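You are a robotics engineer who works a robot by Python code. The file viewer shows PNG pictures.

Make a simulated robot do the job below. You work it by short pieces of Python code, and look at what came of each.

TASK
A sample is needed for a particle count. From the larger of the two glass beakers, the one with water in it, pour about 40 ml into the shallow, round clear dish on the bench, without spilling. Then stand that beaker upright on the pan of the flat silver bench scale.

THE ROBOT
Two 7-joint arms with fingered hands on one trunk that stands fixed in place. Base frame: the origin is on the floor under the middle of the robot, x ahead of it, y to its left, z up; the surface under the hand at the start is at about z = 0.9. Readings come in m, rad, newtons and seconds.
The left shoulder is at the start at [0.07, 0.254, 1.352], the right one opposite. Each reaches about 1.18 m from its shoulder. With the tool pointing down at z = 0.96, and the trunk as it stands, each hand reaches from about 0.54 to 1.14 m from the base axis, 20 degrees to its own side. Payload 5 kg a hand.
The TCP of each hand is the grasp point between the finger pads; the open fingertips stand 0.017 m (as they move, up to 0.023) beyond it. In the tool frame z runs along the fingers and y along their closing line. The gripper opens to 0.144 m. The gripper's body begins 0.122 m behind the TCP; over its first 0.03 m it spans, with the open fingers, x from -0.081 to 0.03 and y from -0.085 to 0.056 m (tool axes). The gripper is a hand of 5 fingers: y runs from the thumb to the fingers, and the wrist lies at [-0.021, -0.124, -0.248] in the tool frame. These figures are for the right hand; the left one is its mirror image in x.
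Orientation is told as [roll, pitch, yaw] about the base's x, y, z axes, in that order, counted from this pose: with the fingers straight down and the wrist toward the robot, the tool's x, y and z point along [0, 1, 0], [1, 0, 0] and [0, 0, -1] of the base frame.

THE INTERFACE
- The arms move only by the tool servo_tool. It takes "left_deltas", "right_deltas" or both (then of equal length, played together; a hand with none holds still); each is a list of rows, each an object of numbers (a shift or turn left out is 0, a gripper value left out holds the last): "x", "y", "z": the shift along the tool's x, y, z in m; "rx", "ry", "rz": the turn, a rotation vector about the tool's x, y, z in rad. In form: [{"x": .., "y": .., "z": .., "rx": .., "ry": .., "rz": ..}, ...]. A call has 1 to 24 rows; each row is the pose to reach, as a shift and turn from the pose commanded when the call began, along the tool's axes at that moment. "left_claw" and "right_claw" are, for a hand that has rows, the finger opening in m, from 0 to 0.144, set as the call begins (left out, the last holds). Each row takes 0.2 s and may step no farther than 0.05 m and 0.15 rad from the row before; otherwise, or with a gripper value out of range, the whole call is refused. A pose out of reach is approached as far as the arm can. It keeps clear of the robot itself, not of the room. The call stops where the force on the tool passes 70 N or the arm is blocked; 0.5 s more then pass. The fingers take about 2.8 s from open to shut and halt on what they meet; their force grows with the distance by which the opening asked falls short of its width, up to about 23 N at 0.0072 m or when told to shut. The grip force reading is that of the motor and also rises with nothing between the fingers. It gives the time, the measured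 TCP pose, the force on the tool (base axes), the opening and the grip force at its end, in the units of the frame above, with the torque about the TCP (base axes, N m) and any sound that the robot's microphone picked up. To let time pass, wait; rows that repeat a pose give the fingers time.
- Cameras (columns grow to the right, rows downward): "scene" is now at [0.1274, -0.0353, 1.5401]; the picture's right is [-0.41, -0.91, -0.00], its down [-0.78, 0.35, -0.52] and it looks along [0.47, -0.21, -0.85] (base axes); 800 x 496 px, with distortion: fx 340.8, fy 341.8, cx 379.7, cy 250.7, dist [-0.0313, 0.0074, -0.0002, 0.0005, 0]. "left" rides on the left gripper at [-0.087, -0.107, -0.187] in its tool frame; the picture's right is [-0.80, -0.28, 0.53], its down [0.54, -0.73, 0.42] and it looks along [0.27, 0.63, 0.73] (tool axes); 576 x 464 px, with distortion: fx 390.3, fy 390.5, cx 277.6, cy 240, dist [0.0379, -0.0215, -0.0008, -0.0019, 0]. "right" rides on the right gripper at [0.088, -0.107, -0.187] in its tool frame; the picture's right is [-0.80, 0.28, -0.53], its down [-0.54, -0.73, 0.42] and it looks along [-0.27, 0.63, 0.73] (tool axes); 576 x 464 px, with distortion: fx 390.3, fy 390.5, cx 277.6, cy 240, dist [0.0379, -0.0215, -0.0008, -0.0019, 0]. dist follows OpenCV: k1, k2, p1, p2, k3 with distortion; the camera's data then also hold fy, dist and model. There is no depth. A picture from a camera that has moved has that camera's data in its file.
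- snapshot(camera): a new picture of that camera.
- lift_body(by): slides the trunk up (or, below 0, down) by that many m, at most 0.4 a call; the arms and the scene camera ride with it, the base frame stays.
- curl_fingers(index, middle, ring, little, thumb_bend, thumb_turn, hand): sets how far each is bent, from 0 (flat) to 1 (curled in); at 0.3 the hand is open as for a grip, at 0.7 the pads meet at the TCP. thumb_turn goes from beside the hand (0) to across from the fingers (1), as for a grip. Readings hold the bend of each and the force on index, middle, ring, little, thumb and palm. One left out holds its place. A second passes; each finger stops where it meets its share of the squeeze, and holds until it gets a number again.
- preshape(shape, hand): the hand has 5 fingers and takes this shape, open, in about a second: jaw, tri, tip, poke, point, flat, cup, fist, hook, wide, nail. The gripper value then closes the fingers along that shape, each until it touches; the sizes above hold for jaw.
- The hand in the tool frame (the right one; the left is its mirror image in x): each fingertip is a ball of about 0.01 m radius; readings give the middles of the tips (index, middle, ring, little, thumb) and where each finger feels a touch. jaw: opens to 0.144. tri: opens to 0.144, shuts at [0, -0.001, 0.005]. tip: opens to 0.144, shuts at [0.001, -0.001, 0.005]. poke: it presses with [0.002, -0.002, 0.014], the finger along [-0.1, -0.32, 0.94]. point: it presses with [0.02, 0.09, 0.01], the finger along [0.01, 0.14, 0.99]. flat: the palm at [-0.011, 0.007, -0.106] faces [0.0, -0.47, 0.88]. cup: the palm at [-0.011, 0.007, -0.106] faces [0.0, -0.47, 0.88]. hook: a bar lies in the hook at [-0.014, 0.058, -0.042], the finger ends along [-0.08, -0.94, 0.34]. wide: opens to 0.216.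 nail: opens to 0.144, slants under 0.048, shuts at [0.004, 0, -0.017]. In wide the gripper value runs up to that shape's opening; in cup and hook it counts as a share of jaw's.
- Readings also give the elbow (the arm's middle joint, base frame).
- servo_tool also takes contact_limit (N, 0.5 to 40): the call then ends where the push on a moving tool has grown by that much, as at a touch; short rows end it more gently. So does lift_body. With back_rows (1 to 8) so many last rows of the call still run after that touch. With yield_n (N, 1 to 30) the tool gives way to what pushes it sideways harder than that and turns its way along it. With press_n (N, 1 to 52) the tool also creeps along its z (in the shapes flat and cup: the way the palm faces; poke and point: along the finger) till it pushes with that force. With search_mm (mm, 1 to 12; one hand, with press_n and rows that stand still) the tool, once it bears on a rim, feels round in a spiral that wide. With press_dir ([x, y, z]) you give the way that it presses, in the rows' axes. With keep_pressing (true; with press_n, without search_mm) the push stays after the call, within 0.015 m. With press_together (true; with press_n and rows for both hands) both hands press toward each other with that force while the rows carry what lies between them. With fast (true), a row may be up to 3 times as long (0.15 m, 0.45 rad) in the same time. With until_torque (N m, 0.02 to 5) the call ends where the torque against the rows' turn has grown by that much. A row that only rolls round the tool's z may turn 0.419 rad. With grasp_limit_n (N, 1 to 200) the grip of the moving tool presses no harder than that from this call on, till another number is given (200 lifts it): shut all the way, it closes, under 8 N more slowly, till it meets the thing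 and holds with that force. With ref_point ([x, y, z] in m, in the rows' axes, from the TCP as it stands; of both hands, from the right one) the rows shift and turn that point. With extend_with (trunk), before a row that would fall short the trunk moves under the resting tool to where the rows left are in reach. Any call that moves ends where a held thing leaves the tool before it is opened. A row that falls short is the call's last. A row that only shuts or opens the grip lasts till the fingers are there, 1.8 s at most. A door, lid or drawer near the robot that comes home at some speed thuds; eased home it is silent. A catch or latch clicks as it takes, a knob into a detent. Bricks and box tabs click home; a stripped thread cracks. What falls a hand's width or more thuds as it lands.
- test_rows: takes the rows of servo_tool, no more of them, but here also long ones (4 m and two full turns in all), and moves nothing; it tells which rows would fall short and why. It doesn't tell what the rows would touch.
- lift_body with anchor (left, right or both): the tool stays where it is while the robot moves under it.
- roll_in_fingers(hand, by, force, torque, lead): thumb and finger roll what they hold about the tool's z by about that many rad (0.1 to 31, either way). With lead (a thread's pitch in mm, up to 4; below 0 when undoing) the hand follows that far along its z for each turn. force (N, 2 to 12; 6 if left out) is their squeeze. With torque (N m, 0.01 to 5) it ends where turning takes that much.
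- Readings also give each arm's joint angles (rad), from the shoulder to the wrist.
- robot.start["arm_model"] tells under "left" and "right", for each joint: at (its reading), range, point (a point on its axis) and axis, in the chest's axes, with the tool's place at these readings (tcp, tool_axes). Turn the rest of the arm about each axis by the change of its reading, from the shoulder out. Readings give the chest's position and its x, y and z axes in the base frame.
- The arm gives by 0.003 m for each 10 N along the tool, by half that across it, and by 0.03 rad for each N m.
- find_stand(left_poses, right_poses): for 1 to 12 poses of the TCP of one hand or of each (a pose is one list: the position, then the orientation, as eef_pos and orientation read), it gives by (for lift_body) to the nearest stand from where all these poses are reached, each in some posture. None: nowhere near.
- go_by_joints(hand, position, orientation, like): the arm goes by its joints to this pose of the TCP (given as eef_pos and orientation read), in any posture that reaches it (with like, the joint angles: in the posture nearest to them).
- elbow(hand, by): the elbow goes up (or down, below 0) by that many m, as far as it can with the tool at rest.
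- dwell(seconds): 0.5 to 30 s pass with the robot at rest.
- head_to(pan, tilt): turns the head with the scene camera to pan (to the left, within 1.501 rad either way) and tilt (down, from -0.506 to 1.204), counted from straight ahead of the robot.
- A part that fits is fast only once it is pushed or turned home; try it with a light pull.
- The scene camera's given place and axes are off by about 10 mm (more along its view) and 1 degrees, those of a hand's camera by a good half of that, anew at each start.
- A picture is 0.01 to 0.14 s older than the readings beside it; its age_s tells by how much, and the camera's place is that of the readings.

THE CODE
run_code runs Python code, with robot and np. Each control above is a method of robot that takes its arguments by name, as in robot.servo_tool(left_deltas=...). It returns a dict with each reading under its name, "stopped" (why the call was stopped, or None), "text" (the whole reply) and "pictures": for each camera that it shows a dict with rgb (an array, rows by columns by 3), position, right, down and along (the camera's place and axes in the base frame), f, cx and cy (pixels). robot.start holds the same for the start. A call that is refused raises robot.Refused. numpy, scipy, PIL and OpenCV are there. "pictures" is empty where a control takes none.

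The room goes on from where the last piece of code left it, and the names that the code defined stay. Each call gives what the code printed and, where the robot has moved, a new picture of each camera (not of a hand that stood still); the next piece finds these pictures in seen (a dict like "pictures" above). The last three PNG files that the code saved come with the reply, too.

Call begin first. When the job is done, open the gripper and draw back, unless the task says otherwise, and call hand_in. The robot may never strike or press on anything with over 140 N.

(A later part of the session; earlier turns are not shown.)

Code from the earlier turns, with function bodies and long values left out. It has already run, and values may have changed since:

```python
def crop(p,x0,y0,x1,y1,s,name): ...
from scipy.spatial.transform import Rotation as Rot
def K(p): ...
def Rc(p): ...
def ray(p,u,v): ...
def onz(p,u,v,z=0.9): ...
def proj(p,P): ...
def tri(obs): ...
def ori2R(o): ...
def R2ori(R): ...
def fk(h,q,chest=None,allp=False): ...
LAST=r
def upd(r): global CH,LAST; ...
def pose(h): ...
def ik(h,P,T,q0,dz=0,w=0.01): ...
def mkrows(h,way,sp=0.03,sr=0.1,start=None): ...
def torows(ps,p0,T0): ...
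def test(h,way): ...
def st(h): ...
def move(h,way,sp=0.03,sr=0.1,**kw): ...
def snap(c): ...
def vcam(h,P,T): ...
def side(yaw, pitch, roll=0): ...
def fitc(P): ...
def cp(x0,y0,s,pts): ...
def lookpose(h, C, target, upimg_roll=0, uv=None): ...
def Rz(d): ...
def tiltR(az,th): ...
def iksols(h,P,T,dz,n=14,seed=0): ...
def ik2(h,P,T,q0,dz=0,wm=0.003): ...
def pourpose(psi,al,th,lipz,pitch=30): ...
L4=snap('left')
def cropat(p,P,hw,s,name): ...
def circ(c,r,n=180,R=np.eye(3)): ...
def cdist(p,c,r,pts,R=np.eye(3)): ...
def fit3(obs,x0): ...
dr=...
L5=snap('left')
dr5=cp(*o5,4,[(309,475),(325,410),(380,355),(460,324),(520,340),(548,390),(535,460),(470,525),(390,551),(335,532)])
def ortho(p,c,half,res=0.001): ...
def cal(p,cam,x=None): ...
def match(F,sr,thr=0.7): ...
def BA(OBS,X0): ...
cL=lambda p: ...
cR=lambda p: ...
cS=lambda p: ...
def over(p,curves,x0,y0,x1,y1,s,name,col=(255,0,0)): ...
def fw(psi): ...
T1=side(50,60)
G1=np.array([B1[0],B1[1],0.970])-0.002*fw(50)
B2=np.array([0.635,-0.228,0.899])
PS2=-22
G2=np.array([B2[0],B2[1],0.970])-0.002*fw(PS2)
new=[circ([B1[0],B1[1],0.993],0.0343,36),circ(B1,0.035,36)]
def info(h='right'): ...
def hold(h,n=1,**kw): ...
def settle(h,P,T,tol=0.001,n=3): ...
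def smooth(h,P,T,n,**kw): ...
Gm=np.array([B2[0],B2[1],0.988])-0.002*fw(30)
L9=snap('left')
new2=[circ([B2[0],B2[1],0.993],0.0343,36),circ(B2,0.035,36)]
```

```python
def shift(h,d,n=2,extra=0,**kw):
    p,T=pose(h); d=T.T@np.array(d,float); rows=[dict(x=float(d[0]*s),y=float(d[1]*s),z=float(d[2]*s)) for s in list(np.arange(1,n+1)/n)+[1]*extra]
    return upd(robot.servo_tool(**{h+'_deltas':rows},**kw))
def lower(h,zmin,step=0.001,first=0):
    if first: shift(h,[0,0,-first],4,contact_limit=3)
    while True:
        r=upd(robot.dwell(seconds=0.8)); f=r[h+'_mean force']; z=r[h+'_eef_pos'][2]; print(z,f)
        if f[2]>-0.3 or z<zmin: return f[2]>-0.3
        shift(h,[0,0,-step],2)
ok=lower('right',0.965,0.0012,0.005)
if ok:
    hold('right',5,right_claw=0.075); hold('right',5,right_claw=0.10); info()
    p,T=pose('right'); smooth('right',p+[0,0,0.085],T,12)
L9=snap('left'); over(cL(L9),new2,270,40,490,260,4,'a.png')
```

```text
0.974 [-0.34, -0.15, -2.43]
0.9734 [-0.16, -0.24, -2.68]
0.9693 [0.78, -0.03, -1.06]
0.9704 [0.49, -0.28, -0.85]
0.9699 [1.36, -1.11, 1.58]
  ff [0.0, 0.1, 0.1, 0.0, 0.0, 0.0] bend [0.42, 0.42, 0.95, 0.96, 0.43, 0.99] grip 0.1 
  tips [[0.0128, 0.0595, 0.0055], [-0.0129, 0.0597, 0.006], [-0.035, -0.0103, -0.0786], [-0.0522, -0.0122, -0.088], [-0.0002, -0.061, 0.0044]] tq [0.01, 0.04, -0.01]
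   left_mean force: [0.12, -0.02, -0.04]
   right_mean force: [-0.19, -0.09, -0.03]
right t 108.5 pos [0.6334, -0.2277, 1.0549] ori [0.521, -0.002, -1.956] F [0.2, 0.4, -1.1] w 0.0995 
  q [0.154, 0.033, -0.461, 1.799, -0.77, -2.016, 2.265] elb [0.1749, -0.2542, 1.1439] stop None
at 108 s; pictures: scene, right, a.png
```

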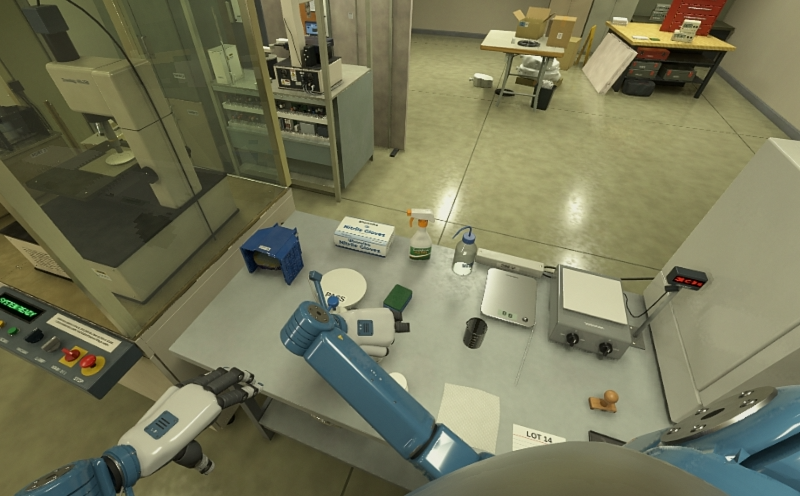

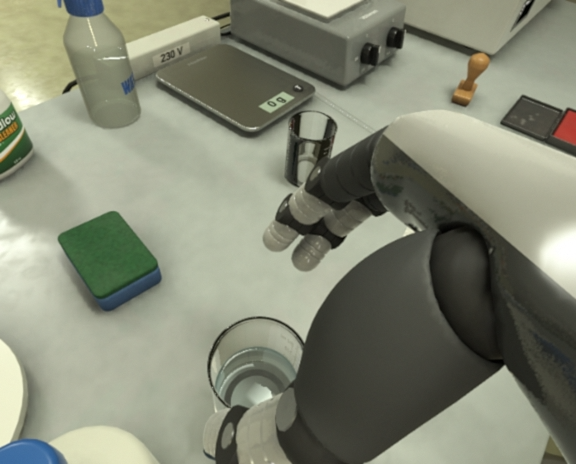

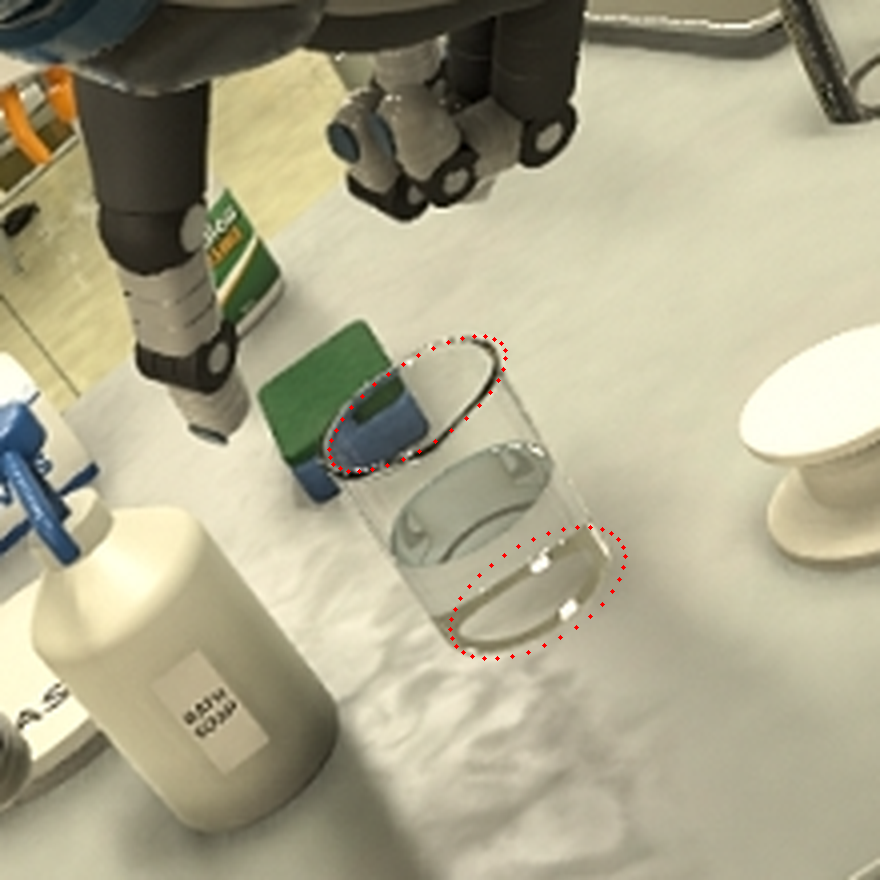

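```python
R7=seen['right']
move('right',[([0.63,-0.27,1.08],side(0,55)),([0.62,-0.31,1.09],side(72,40))],sp=0.02,sr=0.1)
upd(robot.preshape(shape='jaw',hand='right'))
move('right',[([0.625,-0.285,1.065],side(72,32))],right_claw=0.11); hold('right',4); info()
R8=snap('right');L10=snap('left')
o8=cropat(cR(R8),B2+[0,0,0.06],110,4,'a.png');o10=cropat(cL(L10),B2+[0,0,0.05],60,7,'b.png')
```

```text
right t 113.1 pos [0.6214, -0.309, 1.0878] ori [0.879, -0.002, -0.314] F [-0.2, 0.8, 0.7] w 0.0998 
  q [-0.033, 1.157, -0.572, 1.957, 0.375, -0.227, 1.71] elb [0.0937, -0.677, 1.3954] stop None
right t 115.3 pos [0.6204, -0.2871, 1.0646] ori [1.013, 0.005, -0.313] F [-0.5, 0.3, 0.2] w 0.1165 
  q [-0.058, 1.059, -0.572, 1.869, 0.372, -0.087, 1.705] elb [0.0851, -0.6533, 1.3546] stop None
  ff [0.0, 0.0, 0.0, 0.0, 0.1, 0.1] bend [0.39, 0.39, 0.39, 0.39, 0.4, 0.99] grip 0.1 
  tips [[0.009, 0.0648, 0.0058], [-0.0157, 0.0653, 0.0057], [-0.0387, 0.0662, 0.0004], [-0.061, 0.0676, -0.0205], [0.0001, -0.0662, 0.0043]] tq [-0.01, -0.02, -0.01]
   left_mean force: [-0.3, -0.11, -0.12]
   right_mean force: [0.04, 0.06, 0.14]
a.png origin 146 284 scale 4
b.png origin 326 104 scale 7
at 116 s; pictures: scene, right, a.png, b.png
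```

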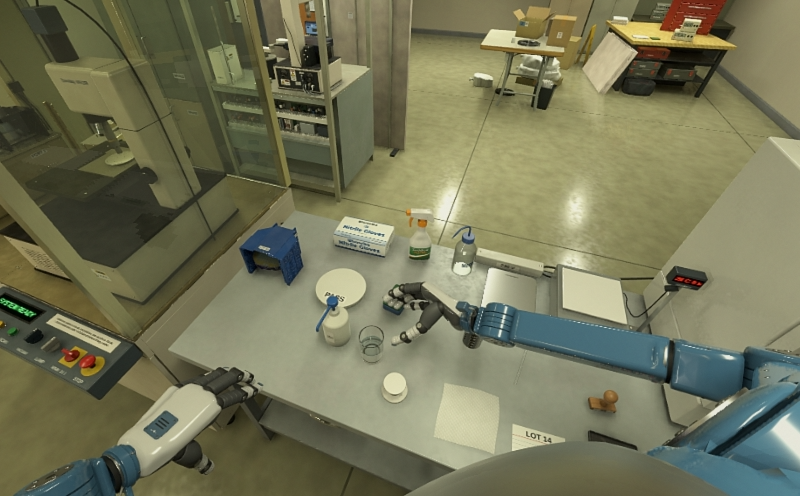

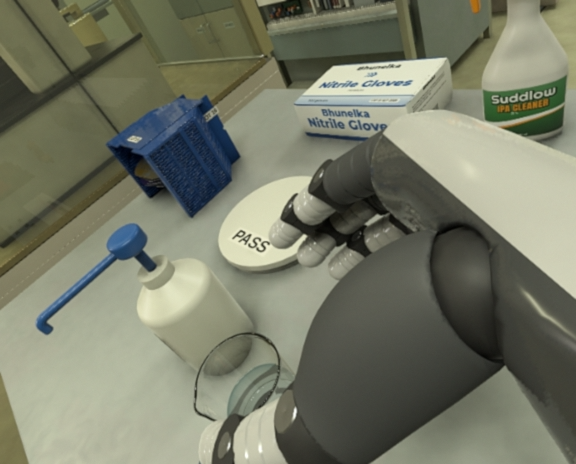

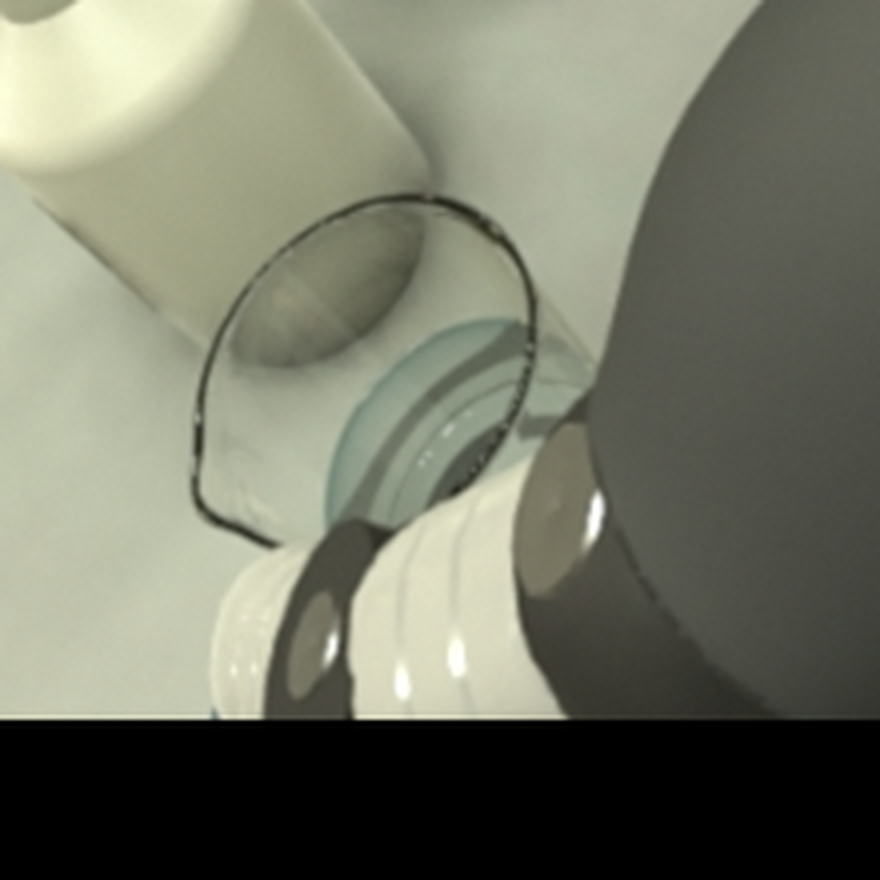

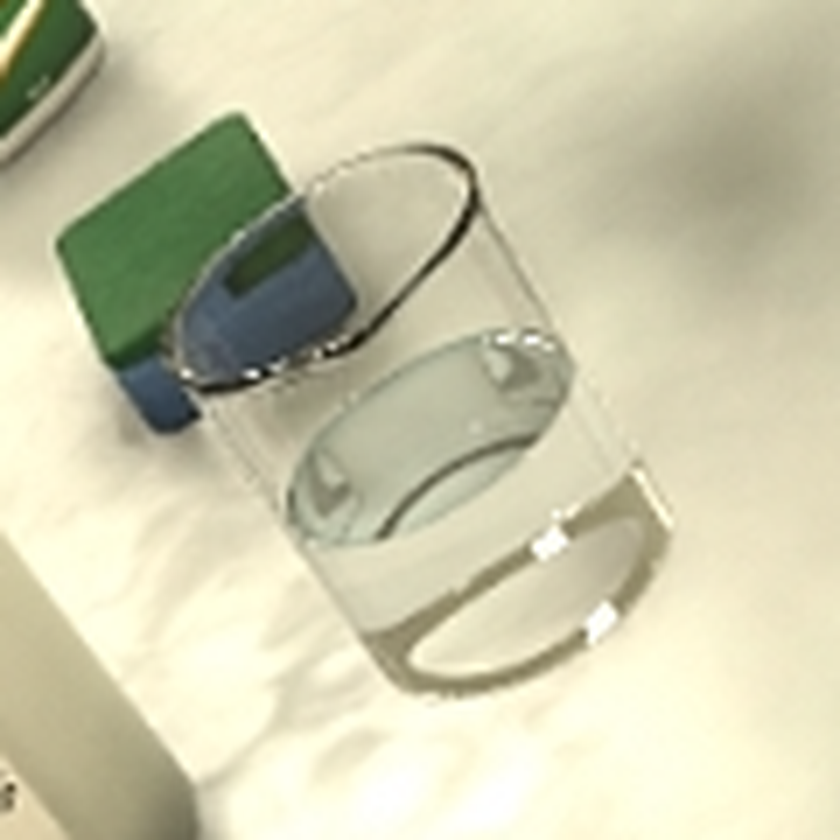

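```python
r8=cp(*o8,4,[(213,350),(262,272),(340,214),(415,198),(490,225),(530,290),(530,370),(495,450)])
r10=cp(*o10,7,[(170,345),(205,275),(300,198),(400,151),(450,155),(475,195),(450,245),(215,388)])
x,e=fit3([(cR(R8),r8),(cL(L10),r10)],[0.635,-0.228,0.993,0.034]);print(x,e)
for z in (0.993,):
    print(fitc([onz(cR(R8),u,v,z) for u,v in r8]),fitc([onz(cL(L10),u,v,z) for u,v in r10]))
s,e=tri([(cR(R8),*cp(*o8,4,[(199,511)])[0]),(cL(L10),*cp(*o10,7,[(361,342)])[0])]);print(s,e,np.degrees(np.arctan2(s[1]-x[1],s[0]-x[0])),np.linalg.norm(s[:2]-x[:2]))
print(fitc([onz(cL(L4),u,v,0.912) for u,v in dr]),fitc([onz(cL(L5),u,v,0.912) for u,v in dr5]))
```

```text
[ 0.6357 -0.2268  0.9921  0.035 ] 0.4778754555528578
(array([ 0.6346, -0.2269]), np.float64(0.035337681146927494), np.float64(0.00018751844278742575)) (array([ 0.6353, -0.2255]), np.float64(0.03413927708079117), np.float64(0.0005023610556952849))
[ 0.6139 -0.195   0.992 ] [array([-0.3, -0.8]), array([0.4, 0. ])] 124.37844325588033 0.03849138246329876
(array([ 0.1826, -0.4285]), np.float64(0.04283501995251445), np.float64(0.0004313044354173028)) (array([ 0.1839, -0.4288]), np.float64(0.04378180031531184), np.float64(0.0009039453321201433))
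at 116 s; pictures: none, as the robot has not moved
```

```python
B2=np.array([0.6354,-0.2268,0.899]); T3=side(70,32); G3=np.array([B2[0],B2[1],0.961])+0.001*fw(70)
print(test('right',[(G3-0.03*fw(70)+[0,0,0.06],T3),(G3,T3)]))
move('right',[(G3-0.03*fw(70)+[0,0,0.075],T3)],sp=0.015)
settle('right',G3-0.025*fw(70)+[0,0,0.065],T3,tol=0.002)
move('right',[(G3-0.015*fw(70)+[0,0,0.015],T3),(G3+[0,0,0.002],T3)],sp=0.008,contact_limit=4); info()
if not LAST['stopped']: settle('right',G3,T3)
new2=[circ([B2[0],B2[1],0.993],0.0343,36),circ(B2,0.035,36)]
L9=snap('left'); over(cL(L9),new2,290,50,490,250,4.5,'a.png')
```

```text
every row is in reach
right fingertips at the last pose, as now bent (base frame): [[0.704, -0.238, 0.966], [0.699, -0.251, 0.945], [0.694, -0.267, 0.929], [0.685, -0.295, 0.921], [0.578, -0.199, 0.959]]
right t 118.2 pos [0.6279, -0.2551, 1.0385] ori [1.009, 0.002, -0.349] F [-0.2, -0.1, -0.5] w 0.1092 
  q [-0.084, 0.925, -0.529, 1.85, 0.311, -0.157, 1.663] elb [0.0751, -0.6163, 1.3053] stop None
right t 121.6 pos [0.6267, -0.2489, 1.024] ori [1.009, 0.003, -0.352] F [0.2, 0.6, -0.4] w 0.1091 
  q [-0.082, 0.901, -0.539, 1.826, 0.304, -0.147, 1.649] elb [0.0769, -0.6105, 1.2956] stop None
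right t 124.8 pos [0.6357, -0.2255, 0.9635] ori [1.014, 0.0, -0.346] F [0.3, -0.3, -0.7] w 0.1091 
  q [-0.031, 0.787, -0.604, 1.672, 0.279, -0.077, 1.592] elb [0.0856, -0.5683, 1.2554] stop None
  ff [0.0, 0.0, 0.1, 0.0, 0.1, 0.1] bend [0.39, 0.39, 0.39, 0.39, 0.4, 0.99] grip 0.2 
  tips [[0.009, 0.0648, 0.0058], [-0.0157, 0.0653, 0.0057], [-0.0387, 0.0662, 0.0004], [-0.061, 0.0676, -0.0205], [0.0001, -0.0662, 0.0043]] tq [-0.01, 0.02, 0.01]
right t 128.1 pos [0.6347, -0.2247, 0.9611] ori [1.013, 0.003, -0.35] F [-0.3, -0.2, 0.1] w 0.1091 
  q [-0.033, 0.787, -0.602, 1.67, 0.281, -0.077, 1.59] elb [0.0884, -0.5701, 1.2583] stop None
at 128 s; pictures: scene, right, a.png
```

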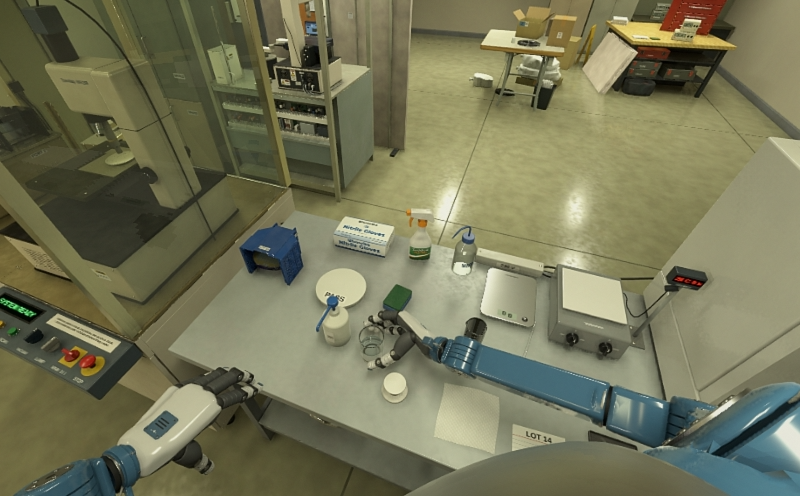

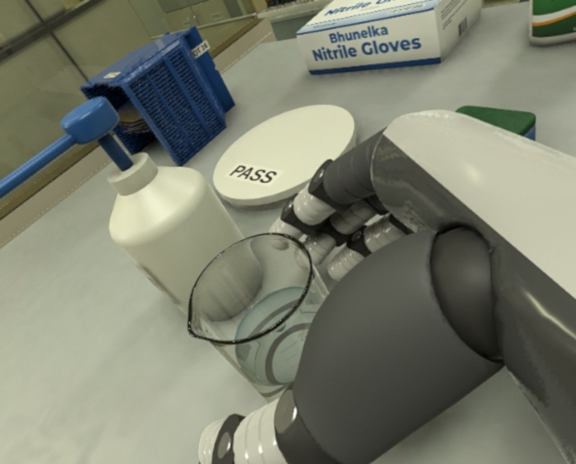

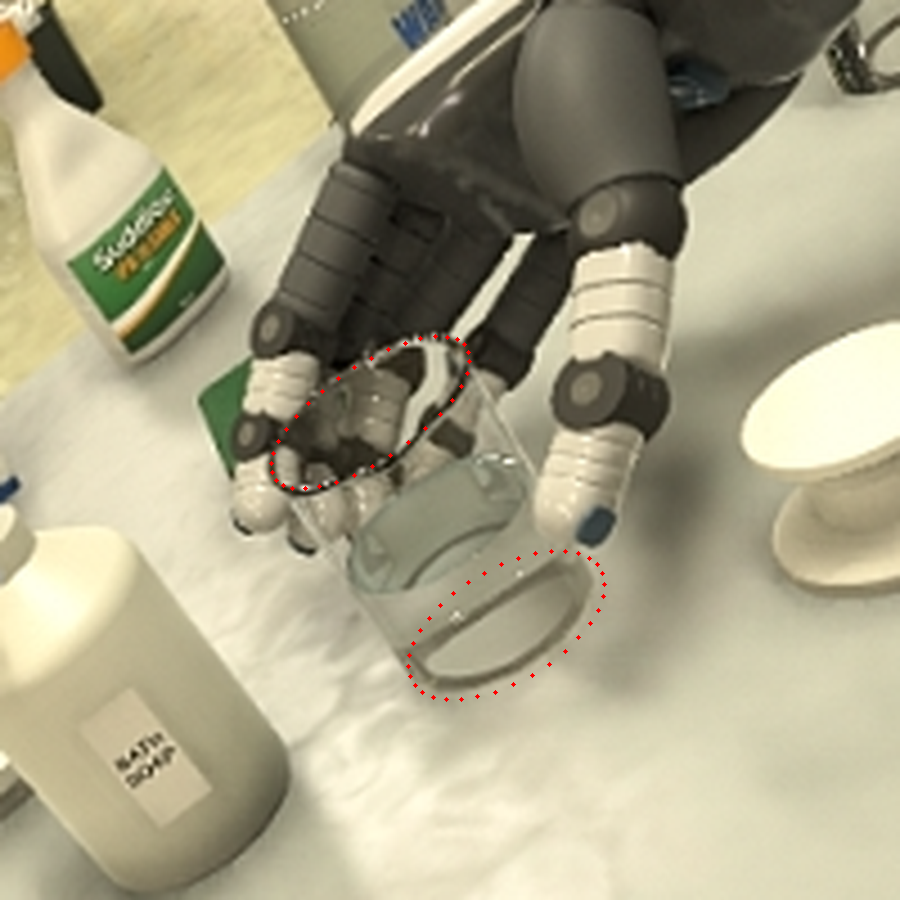

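```python
upd(robot.dwell(seconds=20)); F0=LAST['right_mean force']; print(F0); Pg,Tg=pose('right'); RG0=snap('right')
hold('right',5,right_claw=0.082,grasp_limit_n=6)
hold('right',8,right_claw=0.0,grasp_limit_n=6); st('right');info()
RG1=snap('right')
crop(RG0,165,210,345,420,4.5,'a.png');crop(RG1,165,210,345,420,4.5,'b.png')
L9=snap('left'); over(cL(L9),new2,290,50,490,250,4.5,'c.png')
```

```text
[0.01, -0.03, -0.04]
right t 152.3 pos [0.6346, -0.2244, 0.961] ori [1.013, 0.003, -0.35] F [-0.3, 1.5, -0.6] w 0.0646 
  q [-0.033, 0.785, -0.602, 1.67, 0.281, -0.077, 1.59] elb [0.0884, -0.5701, 1.2583] stop None
  ff [2.8, 1.0, 0.8, 0.0, 4.8, 0.0] bend [0.53, 0.52, 0.55, 0.55, 0.52, 1.0] grip 5.8 
  tips [[0.0087, 0.0408, 0.0066], [-0.0146, 0.044, 0.0052], [-0.0389, 0.038, 0.0004], [-0.0607, 0.0406, -0.017], [0.0008, -0.044, 0.0045]] tq [0.01, -0.03, -0.01]
   left_mean force: [-0.15, -0.11, -0.01]
   right_mean force: [-0.02, 0.35, -0.01]
   right_touch: [[0.0085, 0.0332, 0.0036], [-0.0167, 0.035, 0.0033], [-0.0366, 0.0304, 0.0034], -, [-0.001, -0.0342, 0.0031]]
at 152 s; pictures: scene, right, a.png, b.png, c.png
```

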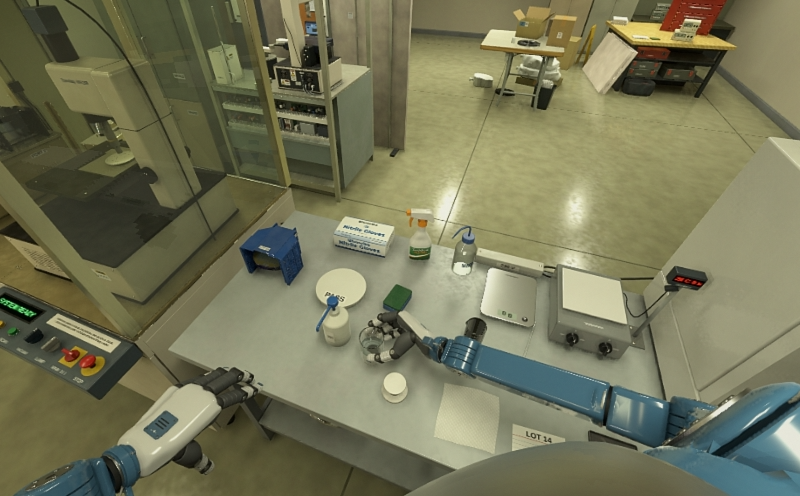

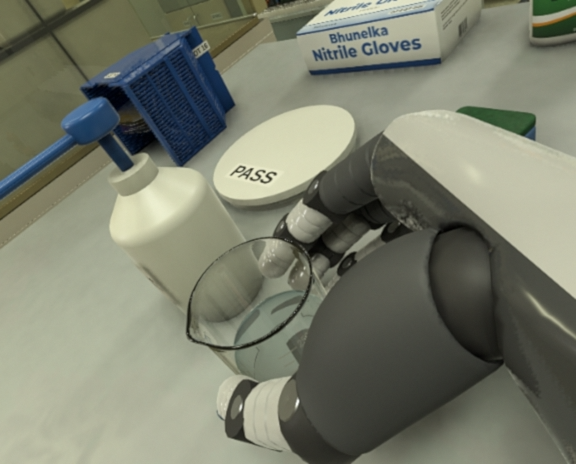

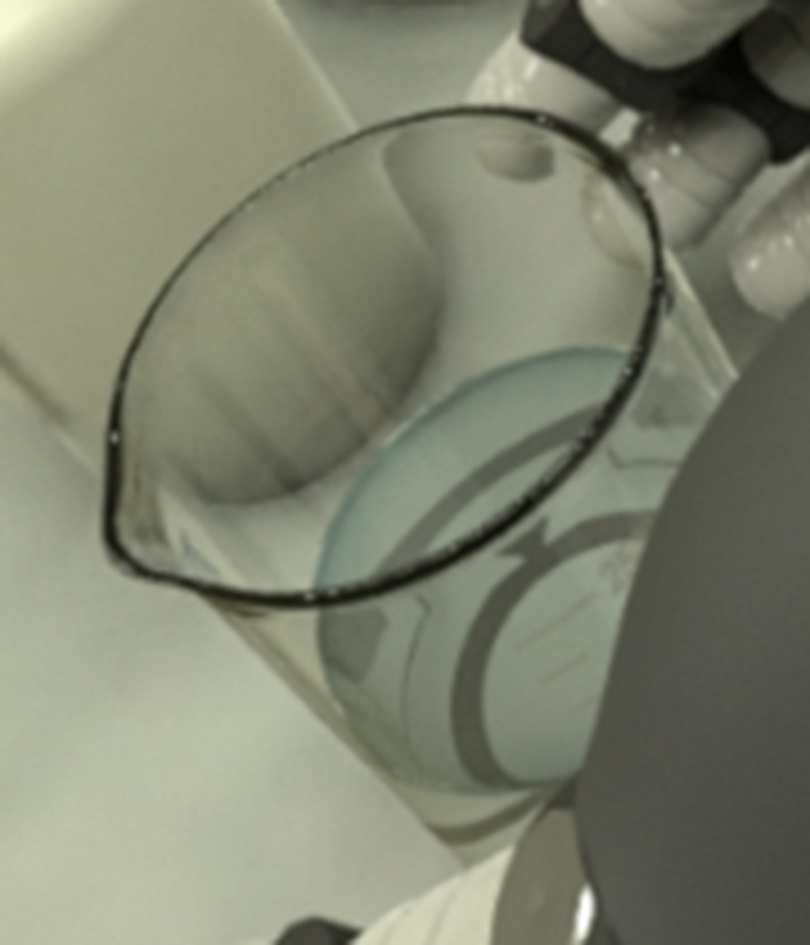

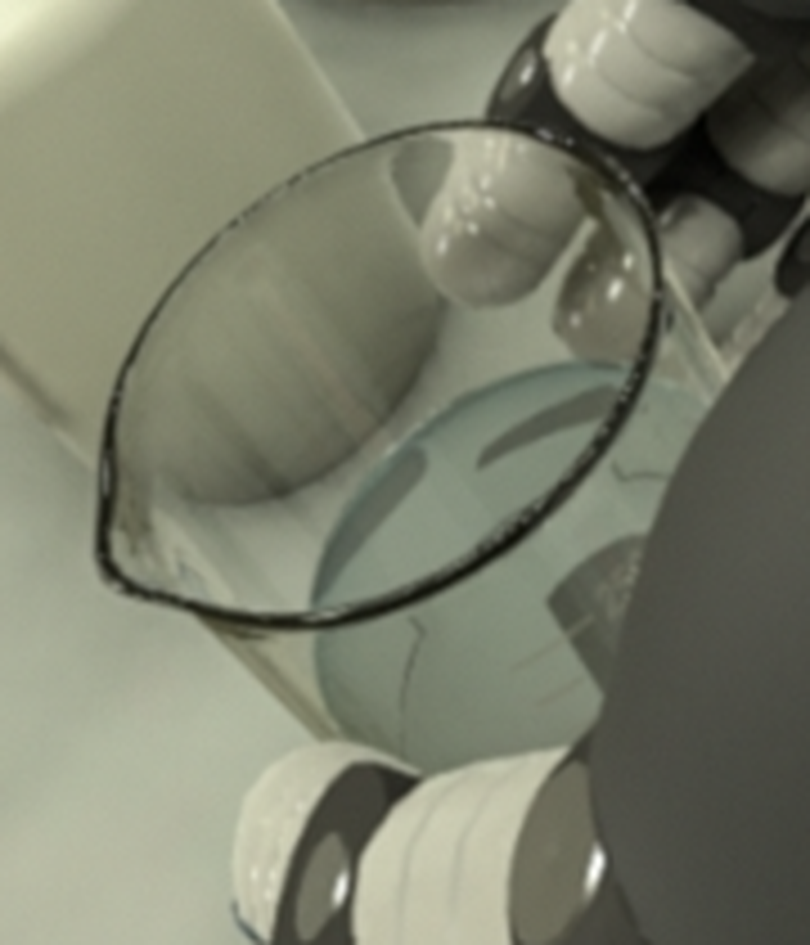

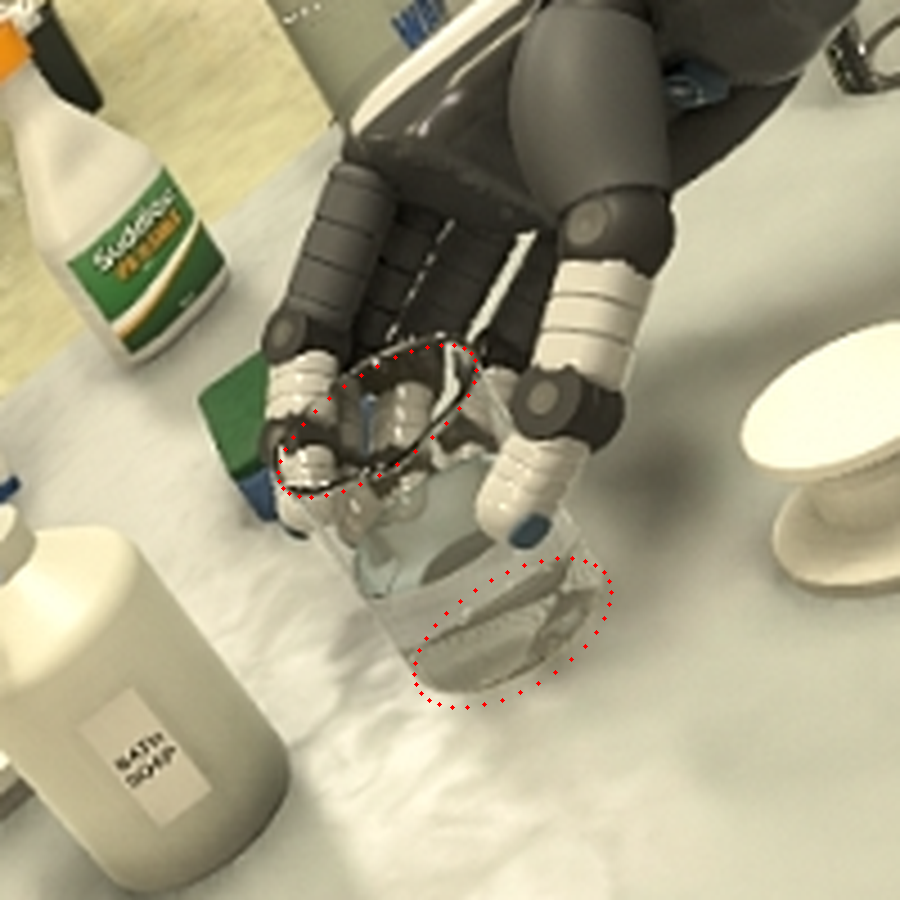

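```python
hold('right',5,right_claw=0.0,grasp_limit_n=17); info(); RG2=snap('right')
p,T=pose('right'); smooth('right',p+[0,0,0.02],T,6); info()
smooth('right',p+[-0.02,-0.03,0.11],T,12)
upd(robot.dwell(seconds=30)); info(); W1=LAST['right_mean force']
RG3=snap('right'); crop(RG3,165,210,345,420,4.5,'a.png')
```

```text
ff [9.2, 4.6, 2.0, 0.1, 16.4, 0.1] bend [0.53, 0.52, 0.55, 0.56, 0.54, 1.0] grip 17.3 
  tips [[0.009, 0.0405, 0.0068], [-0.0163, 0.043, 0.0058], [-0.0389, 0.038, 0.0004], [-0.0611, 0.0392, -0.0175], [0.0001, -0.0435, 0.004]] tq [-0.02, -0.02, 0.02]
   left_mean force: [-0.12, 0.05, 0.03]
   right_mean force: [-0.29, 0.22, 0.11]
   right_touch: [[0.0083, 0.0327, 0.0041], [-0.0158, 0.035, 0.0041], [-0.0378, 0.0305, 0.002], -, [0.0002, -0.0346, 0.0033]]
right t 154.9 pos [0.6349, -0.2257, 0.9797] ori [1.013, 0.003, -0.35] F [-0.3, -0.3, -2.4] w 0.0619 
  q [-0.04, 0.806, -0.588, 1.716, 0.291, -0.108, 1.593] elb [0.0863, -0.578, 1.2637] stop None
  ff [9.2, 4.9, 2.0, 0.0, 16.4, 0.0] bend [0.53, 0.52, 0.55, 0.56, 0.54, 1.0] grip 16.9 
  tips [[0.009, 0.0405, 0.0068], [-0.0163, 0.043, 0.0058], [-0.0389, 0.038, 0.0004], [-0.0611, 0.0392, -0.0175], [0.0001, -0.0435, 0.004]] tq [0.0, 0.01, 0.02]
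   right_touch: [[0.0082, 0.0331, 0.0046], [-0.0158, 0.0353, 0.004], [-0.0374, 0.0292, 0.0028], -, [-0.0006, -0.0344, 0.0023]]
right t 157.8 pos [0.6142, -0.2557, 1.0714] ori [1.013, 0.003, -0.35] F [0.5, 0.9, -1.7] w 0.0618 
  q [-0.134, 0.97, -0.475, 1.941, 0.297, -0.197, 1.709] elb [0.063, -0.6316, 1.3245] stop None
  ff [8.9, 5.4, 2.4, 0.0, 16.6, 0.0] bend [0.53, 0.52, 0.55, 0.56, 0.55, 1.0] grip 17.2 
  tips [[0.009, 0.0405, 0.0068], [-0.0157, 0.0423, 0.0049], [-0.0385, 0.0367, 0.0], [-0.0611, 0.0392, -0.0175], [0.0001, -0.0435, 0.004]] tq [0.0, 0.02, 0.0]
   left_mean force: [0.02, -0.01, 0.01]
   right_mean force: [-0.01, 0.01, -2.43]
   right_touch: [[0.0074, 0.0326, 0.0051], [-0.0157, 0.035, 0.0032], [-0.038, 0.03, 0.0021], -, [0.0002, -0.0354, 0.003]]
at 188 s; pictures: scene, right, a.png
```

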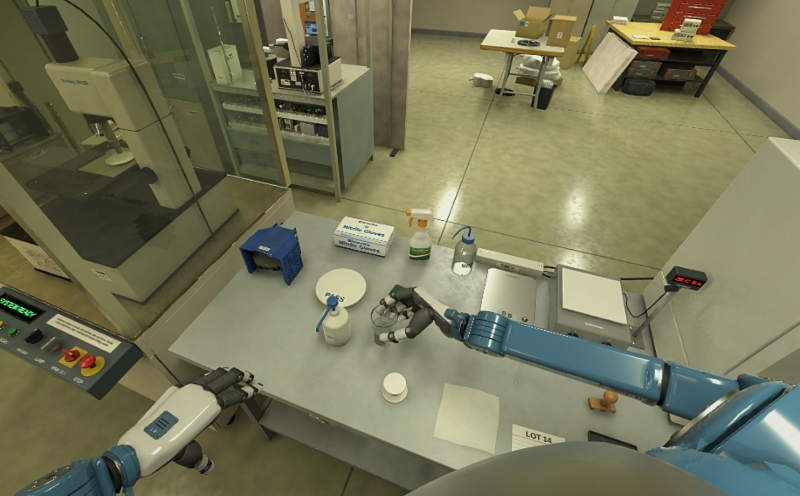

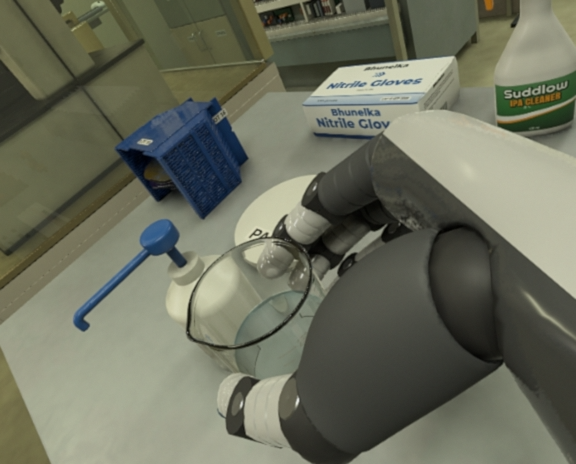

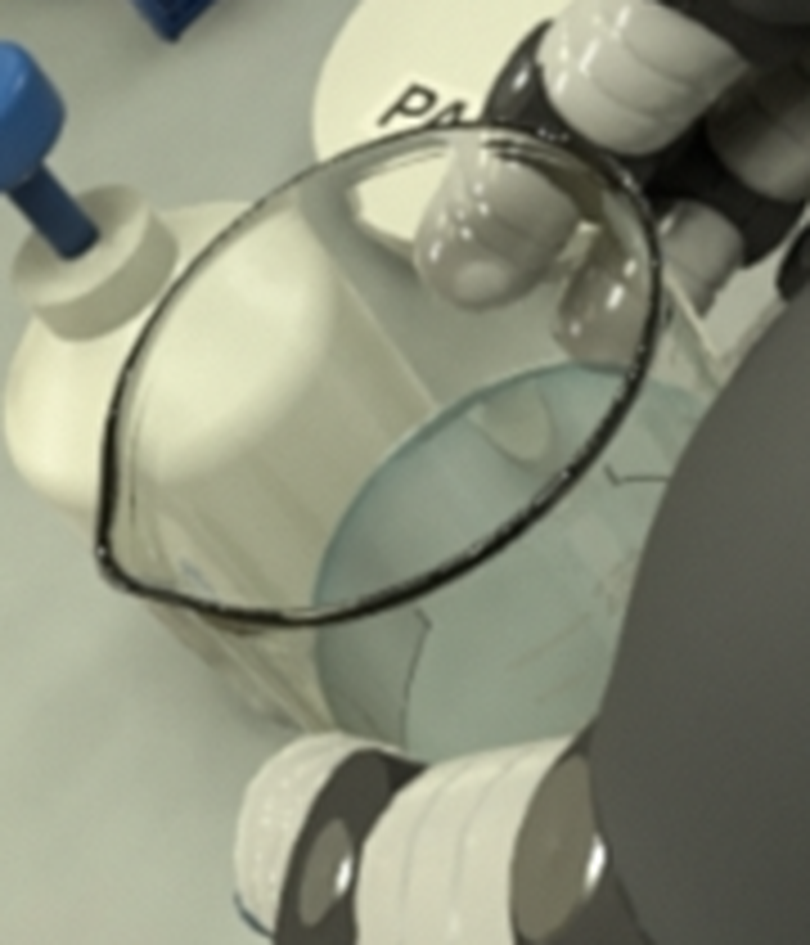

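```python
P3,T3m=pose('right')
rg=cp(165,210,4.5,[(130,368),(190,262),(290,180),(380,138),(470,123),(560,137),(630,190),(657,280),(635,385),(570,475),(480,555),(390,603),(310,621)])
axT=Tg.T@[0,0,1.]; print('axis in tool',axT, 'world now',T3m@axT)
zr=P3[2]+(0.993-Pg[2])
c,r_,e=fitc([onz(cR(RG3),u,v,zr) for u,v in rg]); print(c,r_,e)
lip=onz(cR(RG3),*cp(165,210,4.5,[(106,572)])[0],zr-0.001); print(lip,np.degrees(np.arctan2(lip[1]-c[1],lip[0]-c[0])),np.linalg.norm(lip[:2]-c))
rimT=T3m.T@(np.r_[c,zr]-P3); lipT=T3m.T@(lip-P3); sT=lipT-rimT; sT-=axT*(sT@axT); sT/=np.linalg.norm(sT); print(rimT,lipT,sT)
wg=cp(165,210,4.5,[(317,600),(345,520),(410,445),(490,388),(570,364),(625,368),(335,720)])
for dz in (0.044,0.046,0.048,0.05): print(dz,fitc([onz(cR(RG3),u,v,zr-dz) for u,v in wg]))
Ws=[W1[2]]
for i in range(4): upd(robot.dwell(seconds=30)); Ws.append(LAST['right_mean force'][2]); print(LAST['right_mean force'],LAST['left_mean force'])
print(np.mean(Ws))
def vol(th,r=0.0328,H=0.091,rl=0.0355):
    g=np.linspace(-r,r,801); h=np.clip(H-(rl-g)*np.tan(np.radians(th)),0,None); return np.trapezoid(2*np.sqrt(np.clip(r*r-g*g,0,None))*h,g)*1e6
print([(t,round(vol(t))) for t in range(46,74,2)],'V0',np.pi*0.0328**2*0.045*1e6)
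```

```text
axis in tool [ 0.8484 -0.003  -0.5293] world now [-0.0019  0.0007  1.    ]
[ 0.614  -0.2556] 0.03544576137734931 0.0004614131319773967
[ 0.5935 -0.2233  1.1024] 122.38990316003182 0.0383421325756638
[ 0.0271 -0.0001 -0.017 ] [ 0.0386 -0.0304  0.0034] [ 0.321  -0.7922  0.5191]
0.044 (array([ 0.611, -0.258]), np.float64(0.03177853074442717), np.float64(0.00030660775554367214))
0.046 (array([ 0.6125, -0.2573]), np.float64(0.03213070573475239), np.float64(0.00031000563394804697))
0.048 (array([ 0.614 , -0.2565]), np.float64(0.032482880725067144), np.float64(0.000313403512352441))
0.05 (array([ 0.6154, -0.2558]), np.float64(0.03283505571537896), np.float64(0.0003168013907568301))
[-0.02, -0.06, -2.41] [0.03, 0.02, -0.01]
[-0.03, -0.02, -2.37] [-0.01, -0.03, -0.04]
[0.01, 0.03, -2.39] [-0.01, -0.05, -0.05]
[0.07, -0.02, -2.42] [-0.03, -0.02, -0.03]
-2.404
[(46, 183), (48, 174), (50, 165), (52, 154), (54, 142), (56, 130), (58, 118), (60, 107), (62, 95), (64, 84), (66, 74), (68, 64), (70, 54), (72, 45)] V0 152.09329681971195
at 308 s; pictures: scene
```

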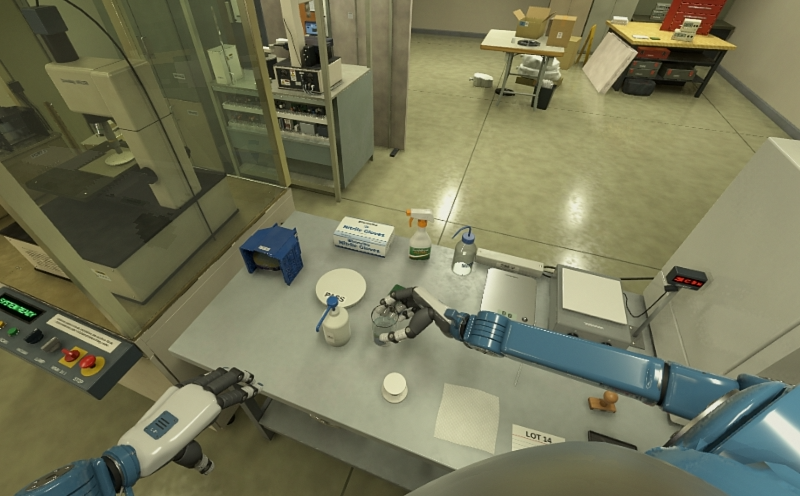

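```python
WFULL=-np.mean(Ws)
upd(robot.lift_body(by=0.12)); st('right'); print(LAST['trunk travel left (down, up)'])
DC=np.array([0.1828,-0.4288,0.899])
lT=np.cross(axT,sT); MT=np.array([sT,lT,axT]).T   # beaker axes in the tool frame
def bpose(lip,az,th):
    Rb=tiltR(az,th)@Rz(az); T=Rb@MT.T; return np.array(lip)-T@lipT,T
AZ=115
def lippt(z,back=0.010): return np.r_[(DC-back*fw(AZ))[:2],z]
way=[bpose([0.45,-0.38,1.17],120,0),bpose([0.3,-0.42,1.12],AZ,0),bpose(lippt(1.06),AZ,0),bpose(lippt(1.01),AZ,25),bpose(lippt(0.975),AZ,45),bpose(lippt(0.96),AZ,55),bpose(lippt(0.955),AZ,68)]
print(test('right',way))
q=LAST['right_joint angles']
for P,T in way:
    q,e,pts=ik2('right',P,T,q);print(P,q.round(2),pts[3].round(2),pts[5].round(2))
```

```text
right t 309.8 pos [0.6158, -0.2561, 1.1909] ori [1.012, 0.0, -0.349] F [-0.7, 0.1, -2.2] w 0.0607 
  q [-0.133, 0.974, -0.478, 1.944, 0.284, -0.199, 1.723] elb [0.0628, -0.6311, 1.4466] stop None
[-0.82, 0.12]
every row is in reach
right fingertips at the last pose, as now bent (base frame): [[0.237, -0.469, 1.005], [0.237, -0.494, 1.007], [0.23, -0.517, 1.006], [0.219, -0.54, 1.019], [0.179, -0.477, 0.945]]
[ 0.4692 -0.4132  1.1389] [-0.72  1.04 -0.07  1.84  0.23  0.21  1.76] [-0.06 -0.65  1.52] [ 0.27 -0.57  1.25]
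[ 0.3162 -0.4547  1.0889] [-1.    0.73  0.19  1.77 -0.18  0.42  1.95] [-0.2  -0.57  1.51] [ 0.1  -0.59  1.2 ]
[ 0.2032 -0.4726  1.0289] [-0.82  0.16  0.65  1.57 -1.1   1.    2.4 ] [-0.25 -0.35  1.39] [-0.01 -0.61  1.14]
[ 0.2073 -0.4812  0.998 ] [-0.74  0.    0.76  1.55 -1.12  1.    1.91] [-0.23 -0.28  1.36] [-0.03 -0.57  1.12]
[ 0.2078 -0.4823  0.9801] [-0.77 -0.01  0.69  1.5  -0.86  0.94  1.37] [-0.23 -0.27  1.36] [-0.04 -0.54  1.09]
[ 0.2071 -0.4808  0.9736] [-0.77 -0.01  0.64  1.46 -0.71  0.95  1.08] [-0.24 -0.27  1.37] [-0.05 -0.52  1.07]
[ 0.2053 -0.477   0.9789] [-0.79 -0.01  0.59  1.44 -0.55  0.99  0.74] [-0.24 -0.27  1.37] [-0.06 -0.5   1.06]
at 310 s; pictures: scene, right, left
```

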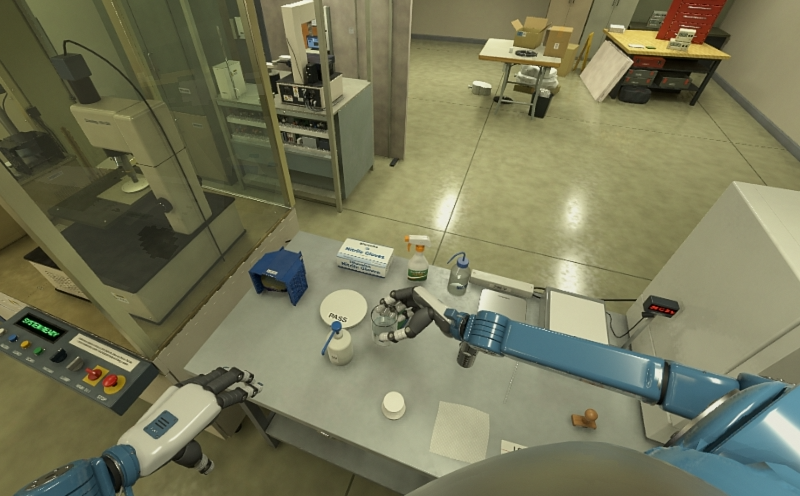

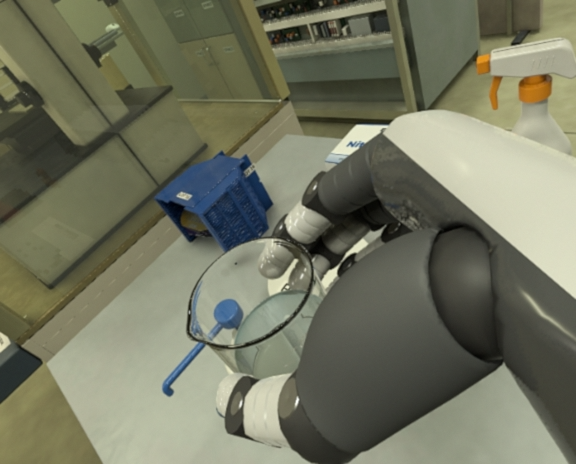

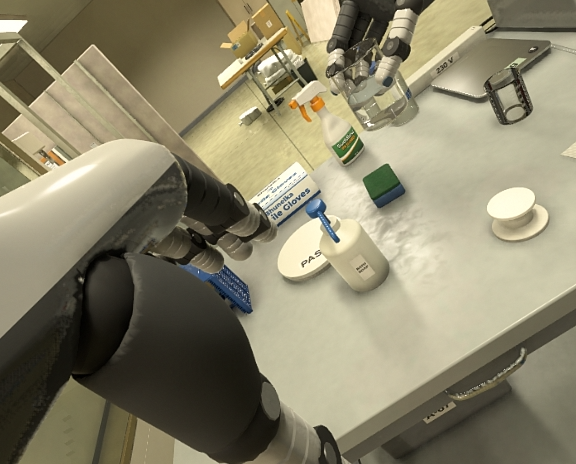

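```python
smooth('right',*bpose([0.45,-0.38,1.15],120,0),20)
e=LAST['right_elbow']
if e[0]-e[1]<0.84:
    smooth('right',*bpose([0.30,-0.42,1.11],AZ,0),20)
info()
```

```text
right t 314.3 pos [0.4684, -0.4148, 1.1189] ori [1.013, 0.001, -0.388] F [-0.4, 0.1, -3.2] w 0.0607 
  q [-0.688, 1.037, -0.119, 1.805, 0.291, 0.232, 1.672] elb [-0.0563, -0.6547, 1.5126] stop None
right t 318.8 pos [0.3172, -0.4537, 1.0788] ori [1.013, 0.004, -0.48] F [0.6, -0.7, -2.2] w 0.0607 
  q [-1.012, 0.853, 0.068, 1.763, 0.25, 0.428, 1.573] elb [-0.1725, -0.6096, 1.5303] stop None
  ff [8.6, 5.8, 3.2, 0.1, 17.1, 0.1] bend [0.53, 0.52, 0.56, 0.56, 0.55, 1.0] grip 16.9 
  tips [[0.0093, 0.0395, 0.006], [-0.0151, 0.0423, 0.005], [-0.0391, 0.0373, -0.0005], [-0.0611, 0.0392, -0.0175], [0.0001, -0.0431, 0.0044]] tq [-0.01, -0.02, 0.02]
   right_touch: [[0.0075, 0.0335, 0.0048], [-0.0167, 0.0348, 0.0045], [-0.037, 0.0298, 0.0022], -, [0.0002, -0.0345, 0.0032]]
at 319 s; pictures: scene, right
```

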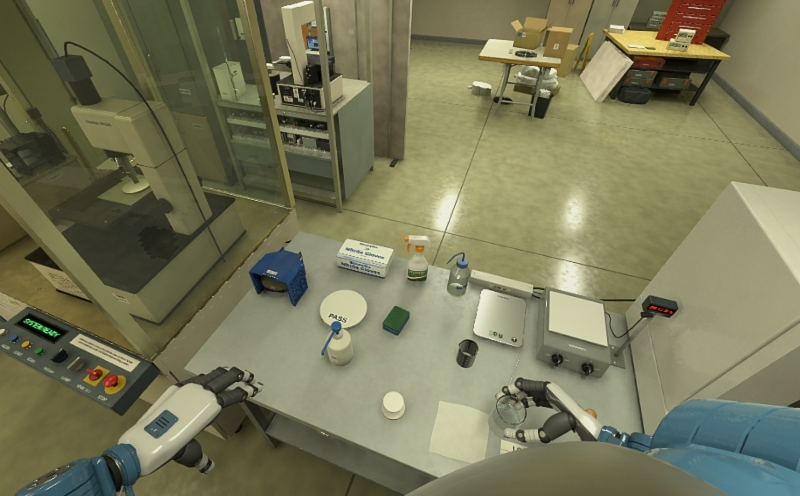

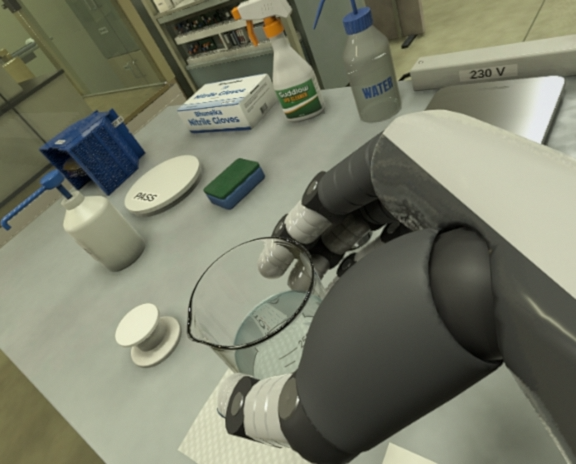

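```python
smooth('right',*bpose(lippt(1.075),AZ,0),18)
for C,roll,uv in [([0.50,-0.20,1.15],30,(400,200)),([0.50,-0.22,1.10],45,(400,220)),([0.52,-0.28,1.10],60,(400,220)),([0.45,-0.16,1.12],35,(420,220))]:
    P,T=lookpose('left',np.array(C),DC+[0,0,0.04],roll,uv); print(P,R2ori(T),'wrist',P+T@[0.021,-0.124,-0.248]); print(test('left',[([0.48,-0.02,1.2],ori2R([0,-0.3,-1.5])),(P,T)]))
```

```text
right t 322.7 pos [0.2009, -0.4722, 1.0467] ori [1.012, 0.004, -0.47] F [0.8, 0.3, -2.3] w 0.0607 
  q [-1.115, 0.784, 0.061, 1.625, 0.204, 0.653, 1.532] elb [-0.2127, -0.5859, 1.5417] stop None
[ 0.4135 -0.377   1.0251] [-0.0447 -0.4515 -2.4359] wrist [ 0.6012 -0.2592  1.1931]
left hand would fall short: row 2 (row 2: the arm would meet the robot's body; short by 0.02 m and 0.052 rad; the last pose is in reach with the trunk moved by -0.15 m; with extend_with the robot looks for a place from which the rows are in reach)
left fingertips at the last pose, as now bent (base frame): [[0.35, -0.418, 1.057], [0.365, -0.438, 1.055], [0.381, -0.455, 1.06], [0.406, -0.463, 1.083], [0.469, -0.329, 0.987]]
[ 0.3819 -0.405   1.0212] [ 0.2273 -0.5708 -2.7564] wrist [ 0.5886 -0.283   1.1615]
left hand would fall short: row 2 (row 2: the arm would meet the robot's body; short by 0.044 m and 0.122 rad; the last pose is in reach with the trunk moved by -0.2 m; with extend_with the robot looks for a place from which the rows are in reach)
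left fingertips at the last pose, as now bent (base frame): [[0.311, -0.424, 1.059], [0.322, -0.446, 1.064], [0.335, -0.464, 1.074], [0.358, -0.471, 1.099], [0.445, -0.379, 0.974]]
[ 0.3634 -0.4421  1.0401] [ 0.4882 -0.4855  3.1241] wrist [ 0.5815 -0.3482  1.1847]
left hand would fall short: row 2 (row 2: the arm would meet the robot's body; short by 0.07 m and 0.227 rad; the last pose is in reach with the trunk moved by -0.25 m; with extend_with the robot looks for a place from which the rows are in reach)
left fingertips at the last pose, as now bent (base frame): [[0.287, -0.434, 1.07], [0.291, -0.457, 1.08], [0.297, -0.474, 1.095], [0.315, -0.481, 1.124], [0.435, -0.444, 1.0]]
[ 0.3854 -0.3629  1.0249] [ 0.0558 -0.5704 -2.3541] wrist [ 0.5589 -0.1988  1.1673]
every row is in reach
left fingertips at the last pose, as now bent (base frame): [[0.328, -0.406, 1.064], [0.345, -0.424, 1.065], [0.364, -0.438, 1.072], [0.391, -0.44, 1.094], [0.433, -0.314, 0.978]]
at 323 s; pictures: scene, right
```

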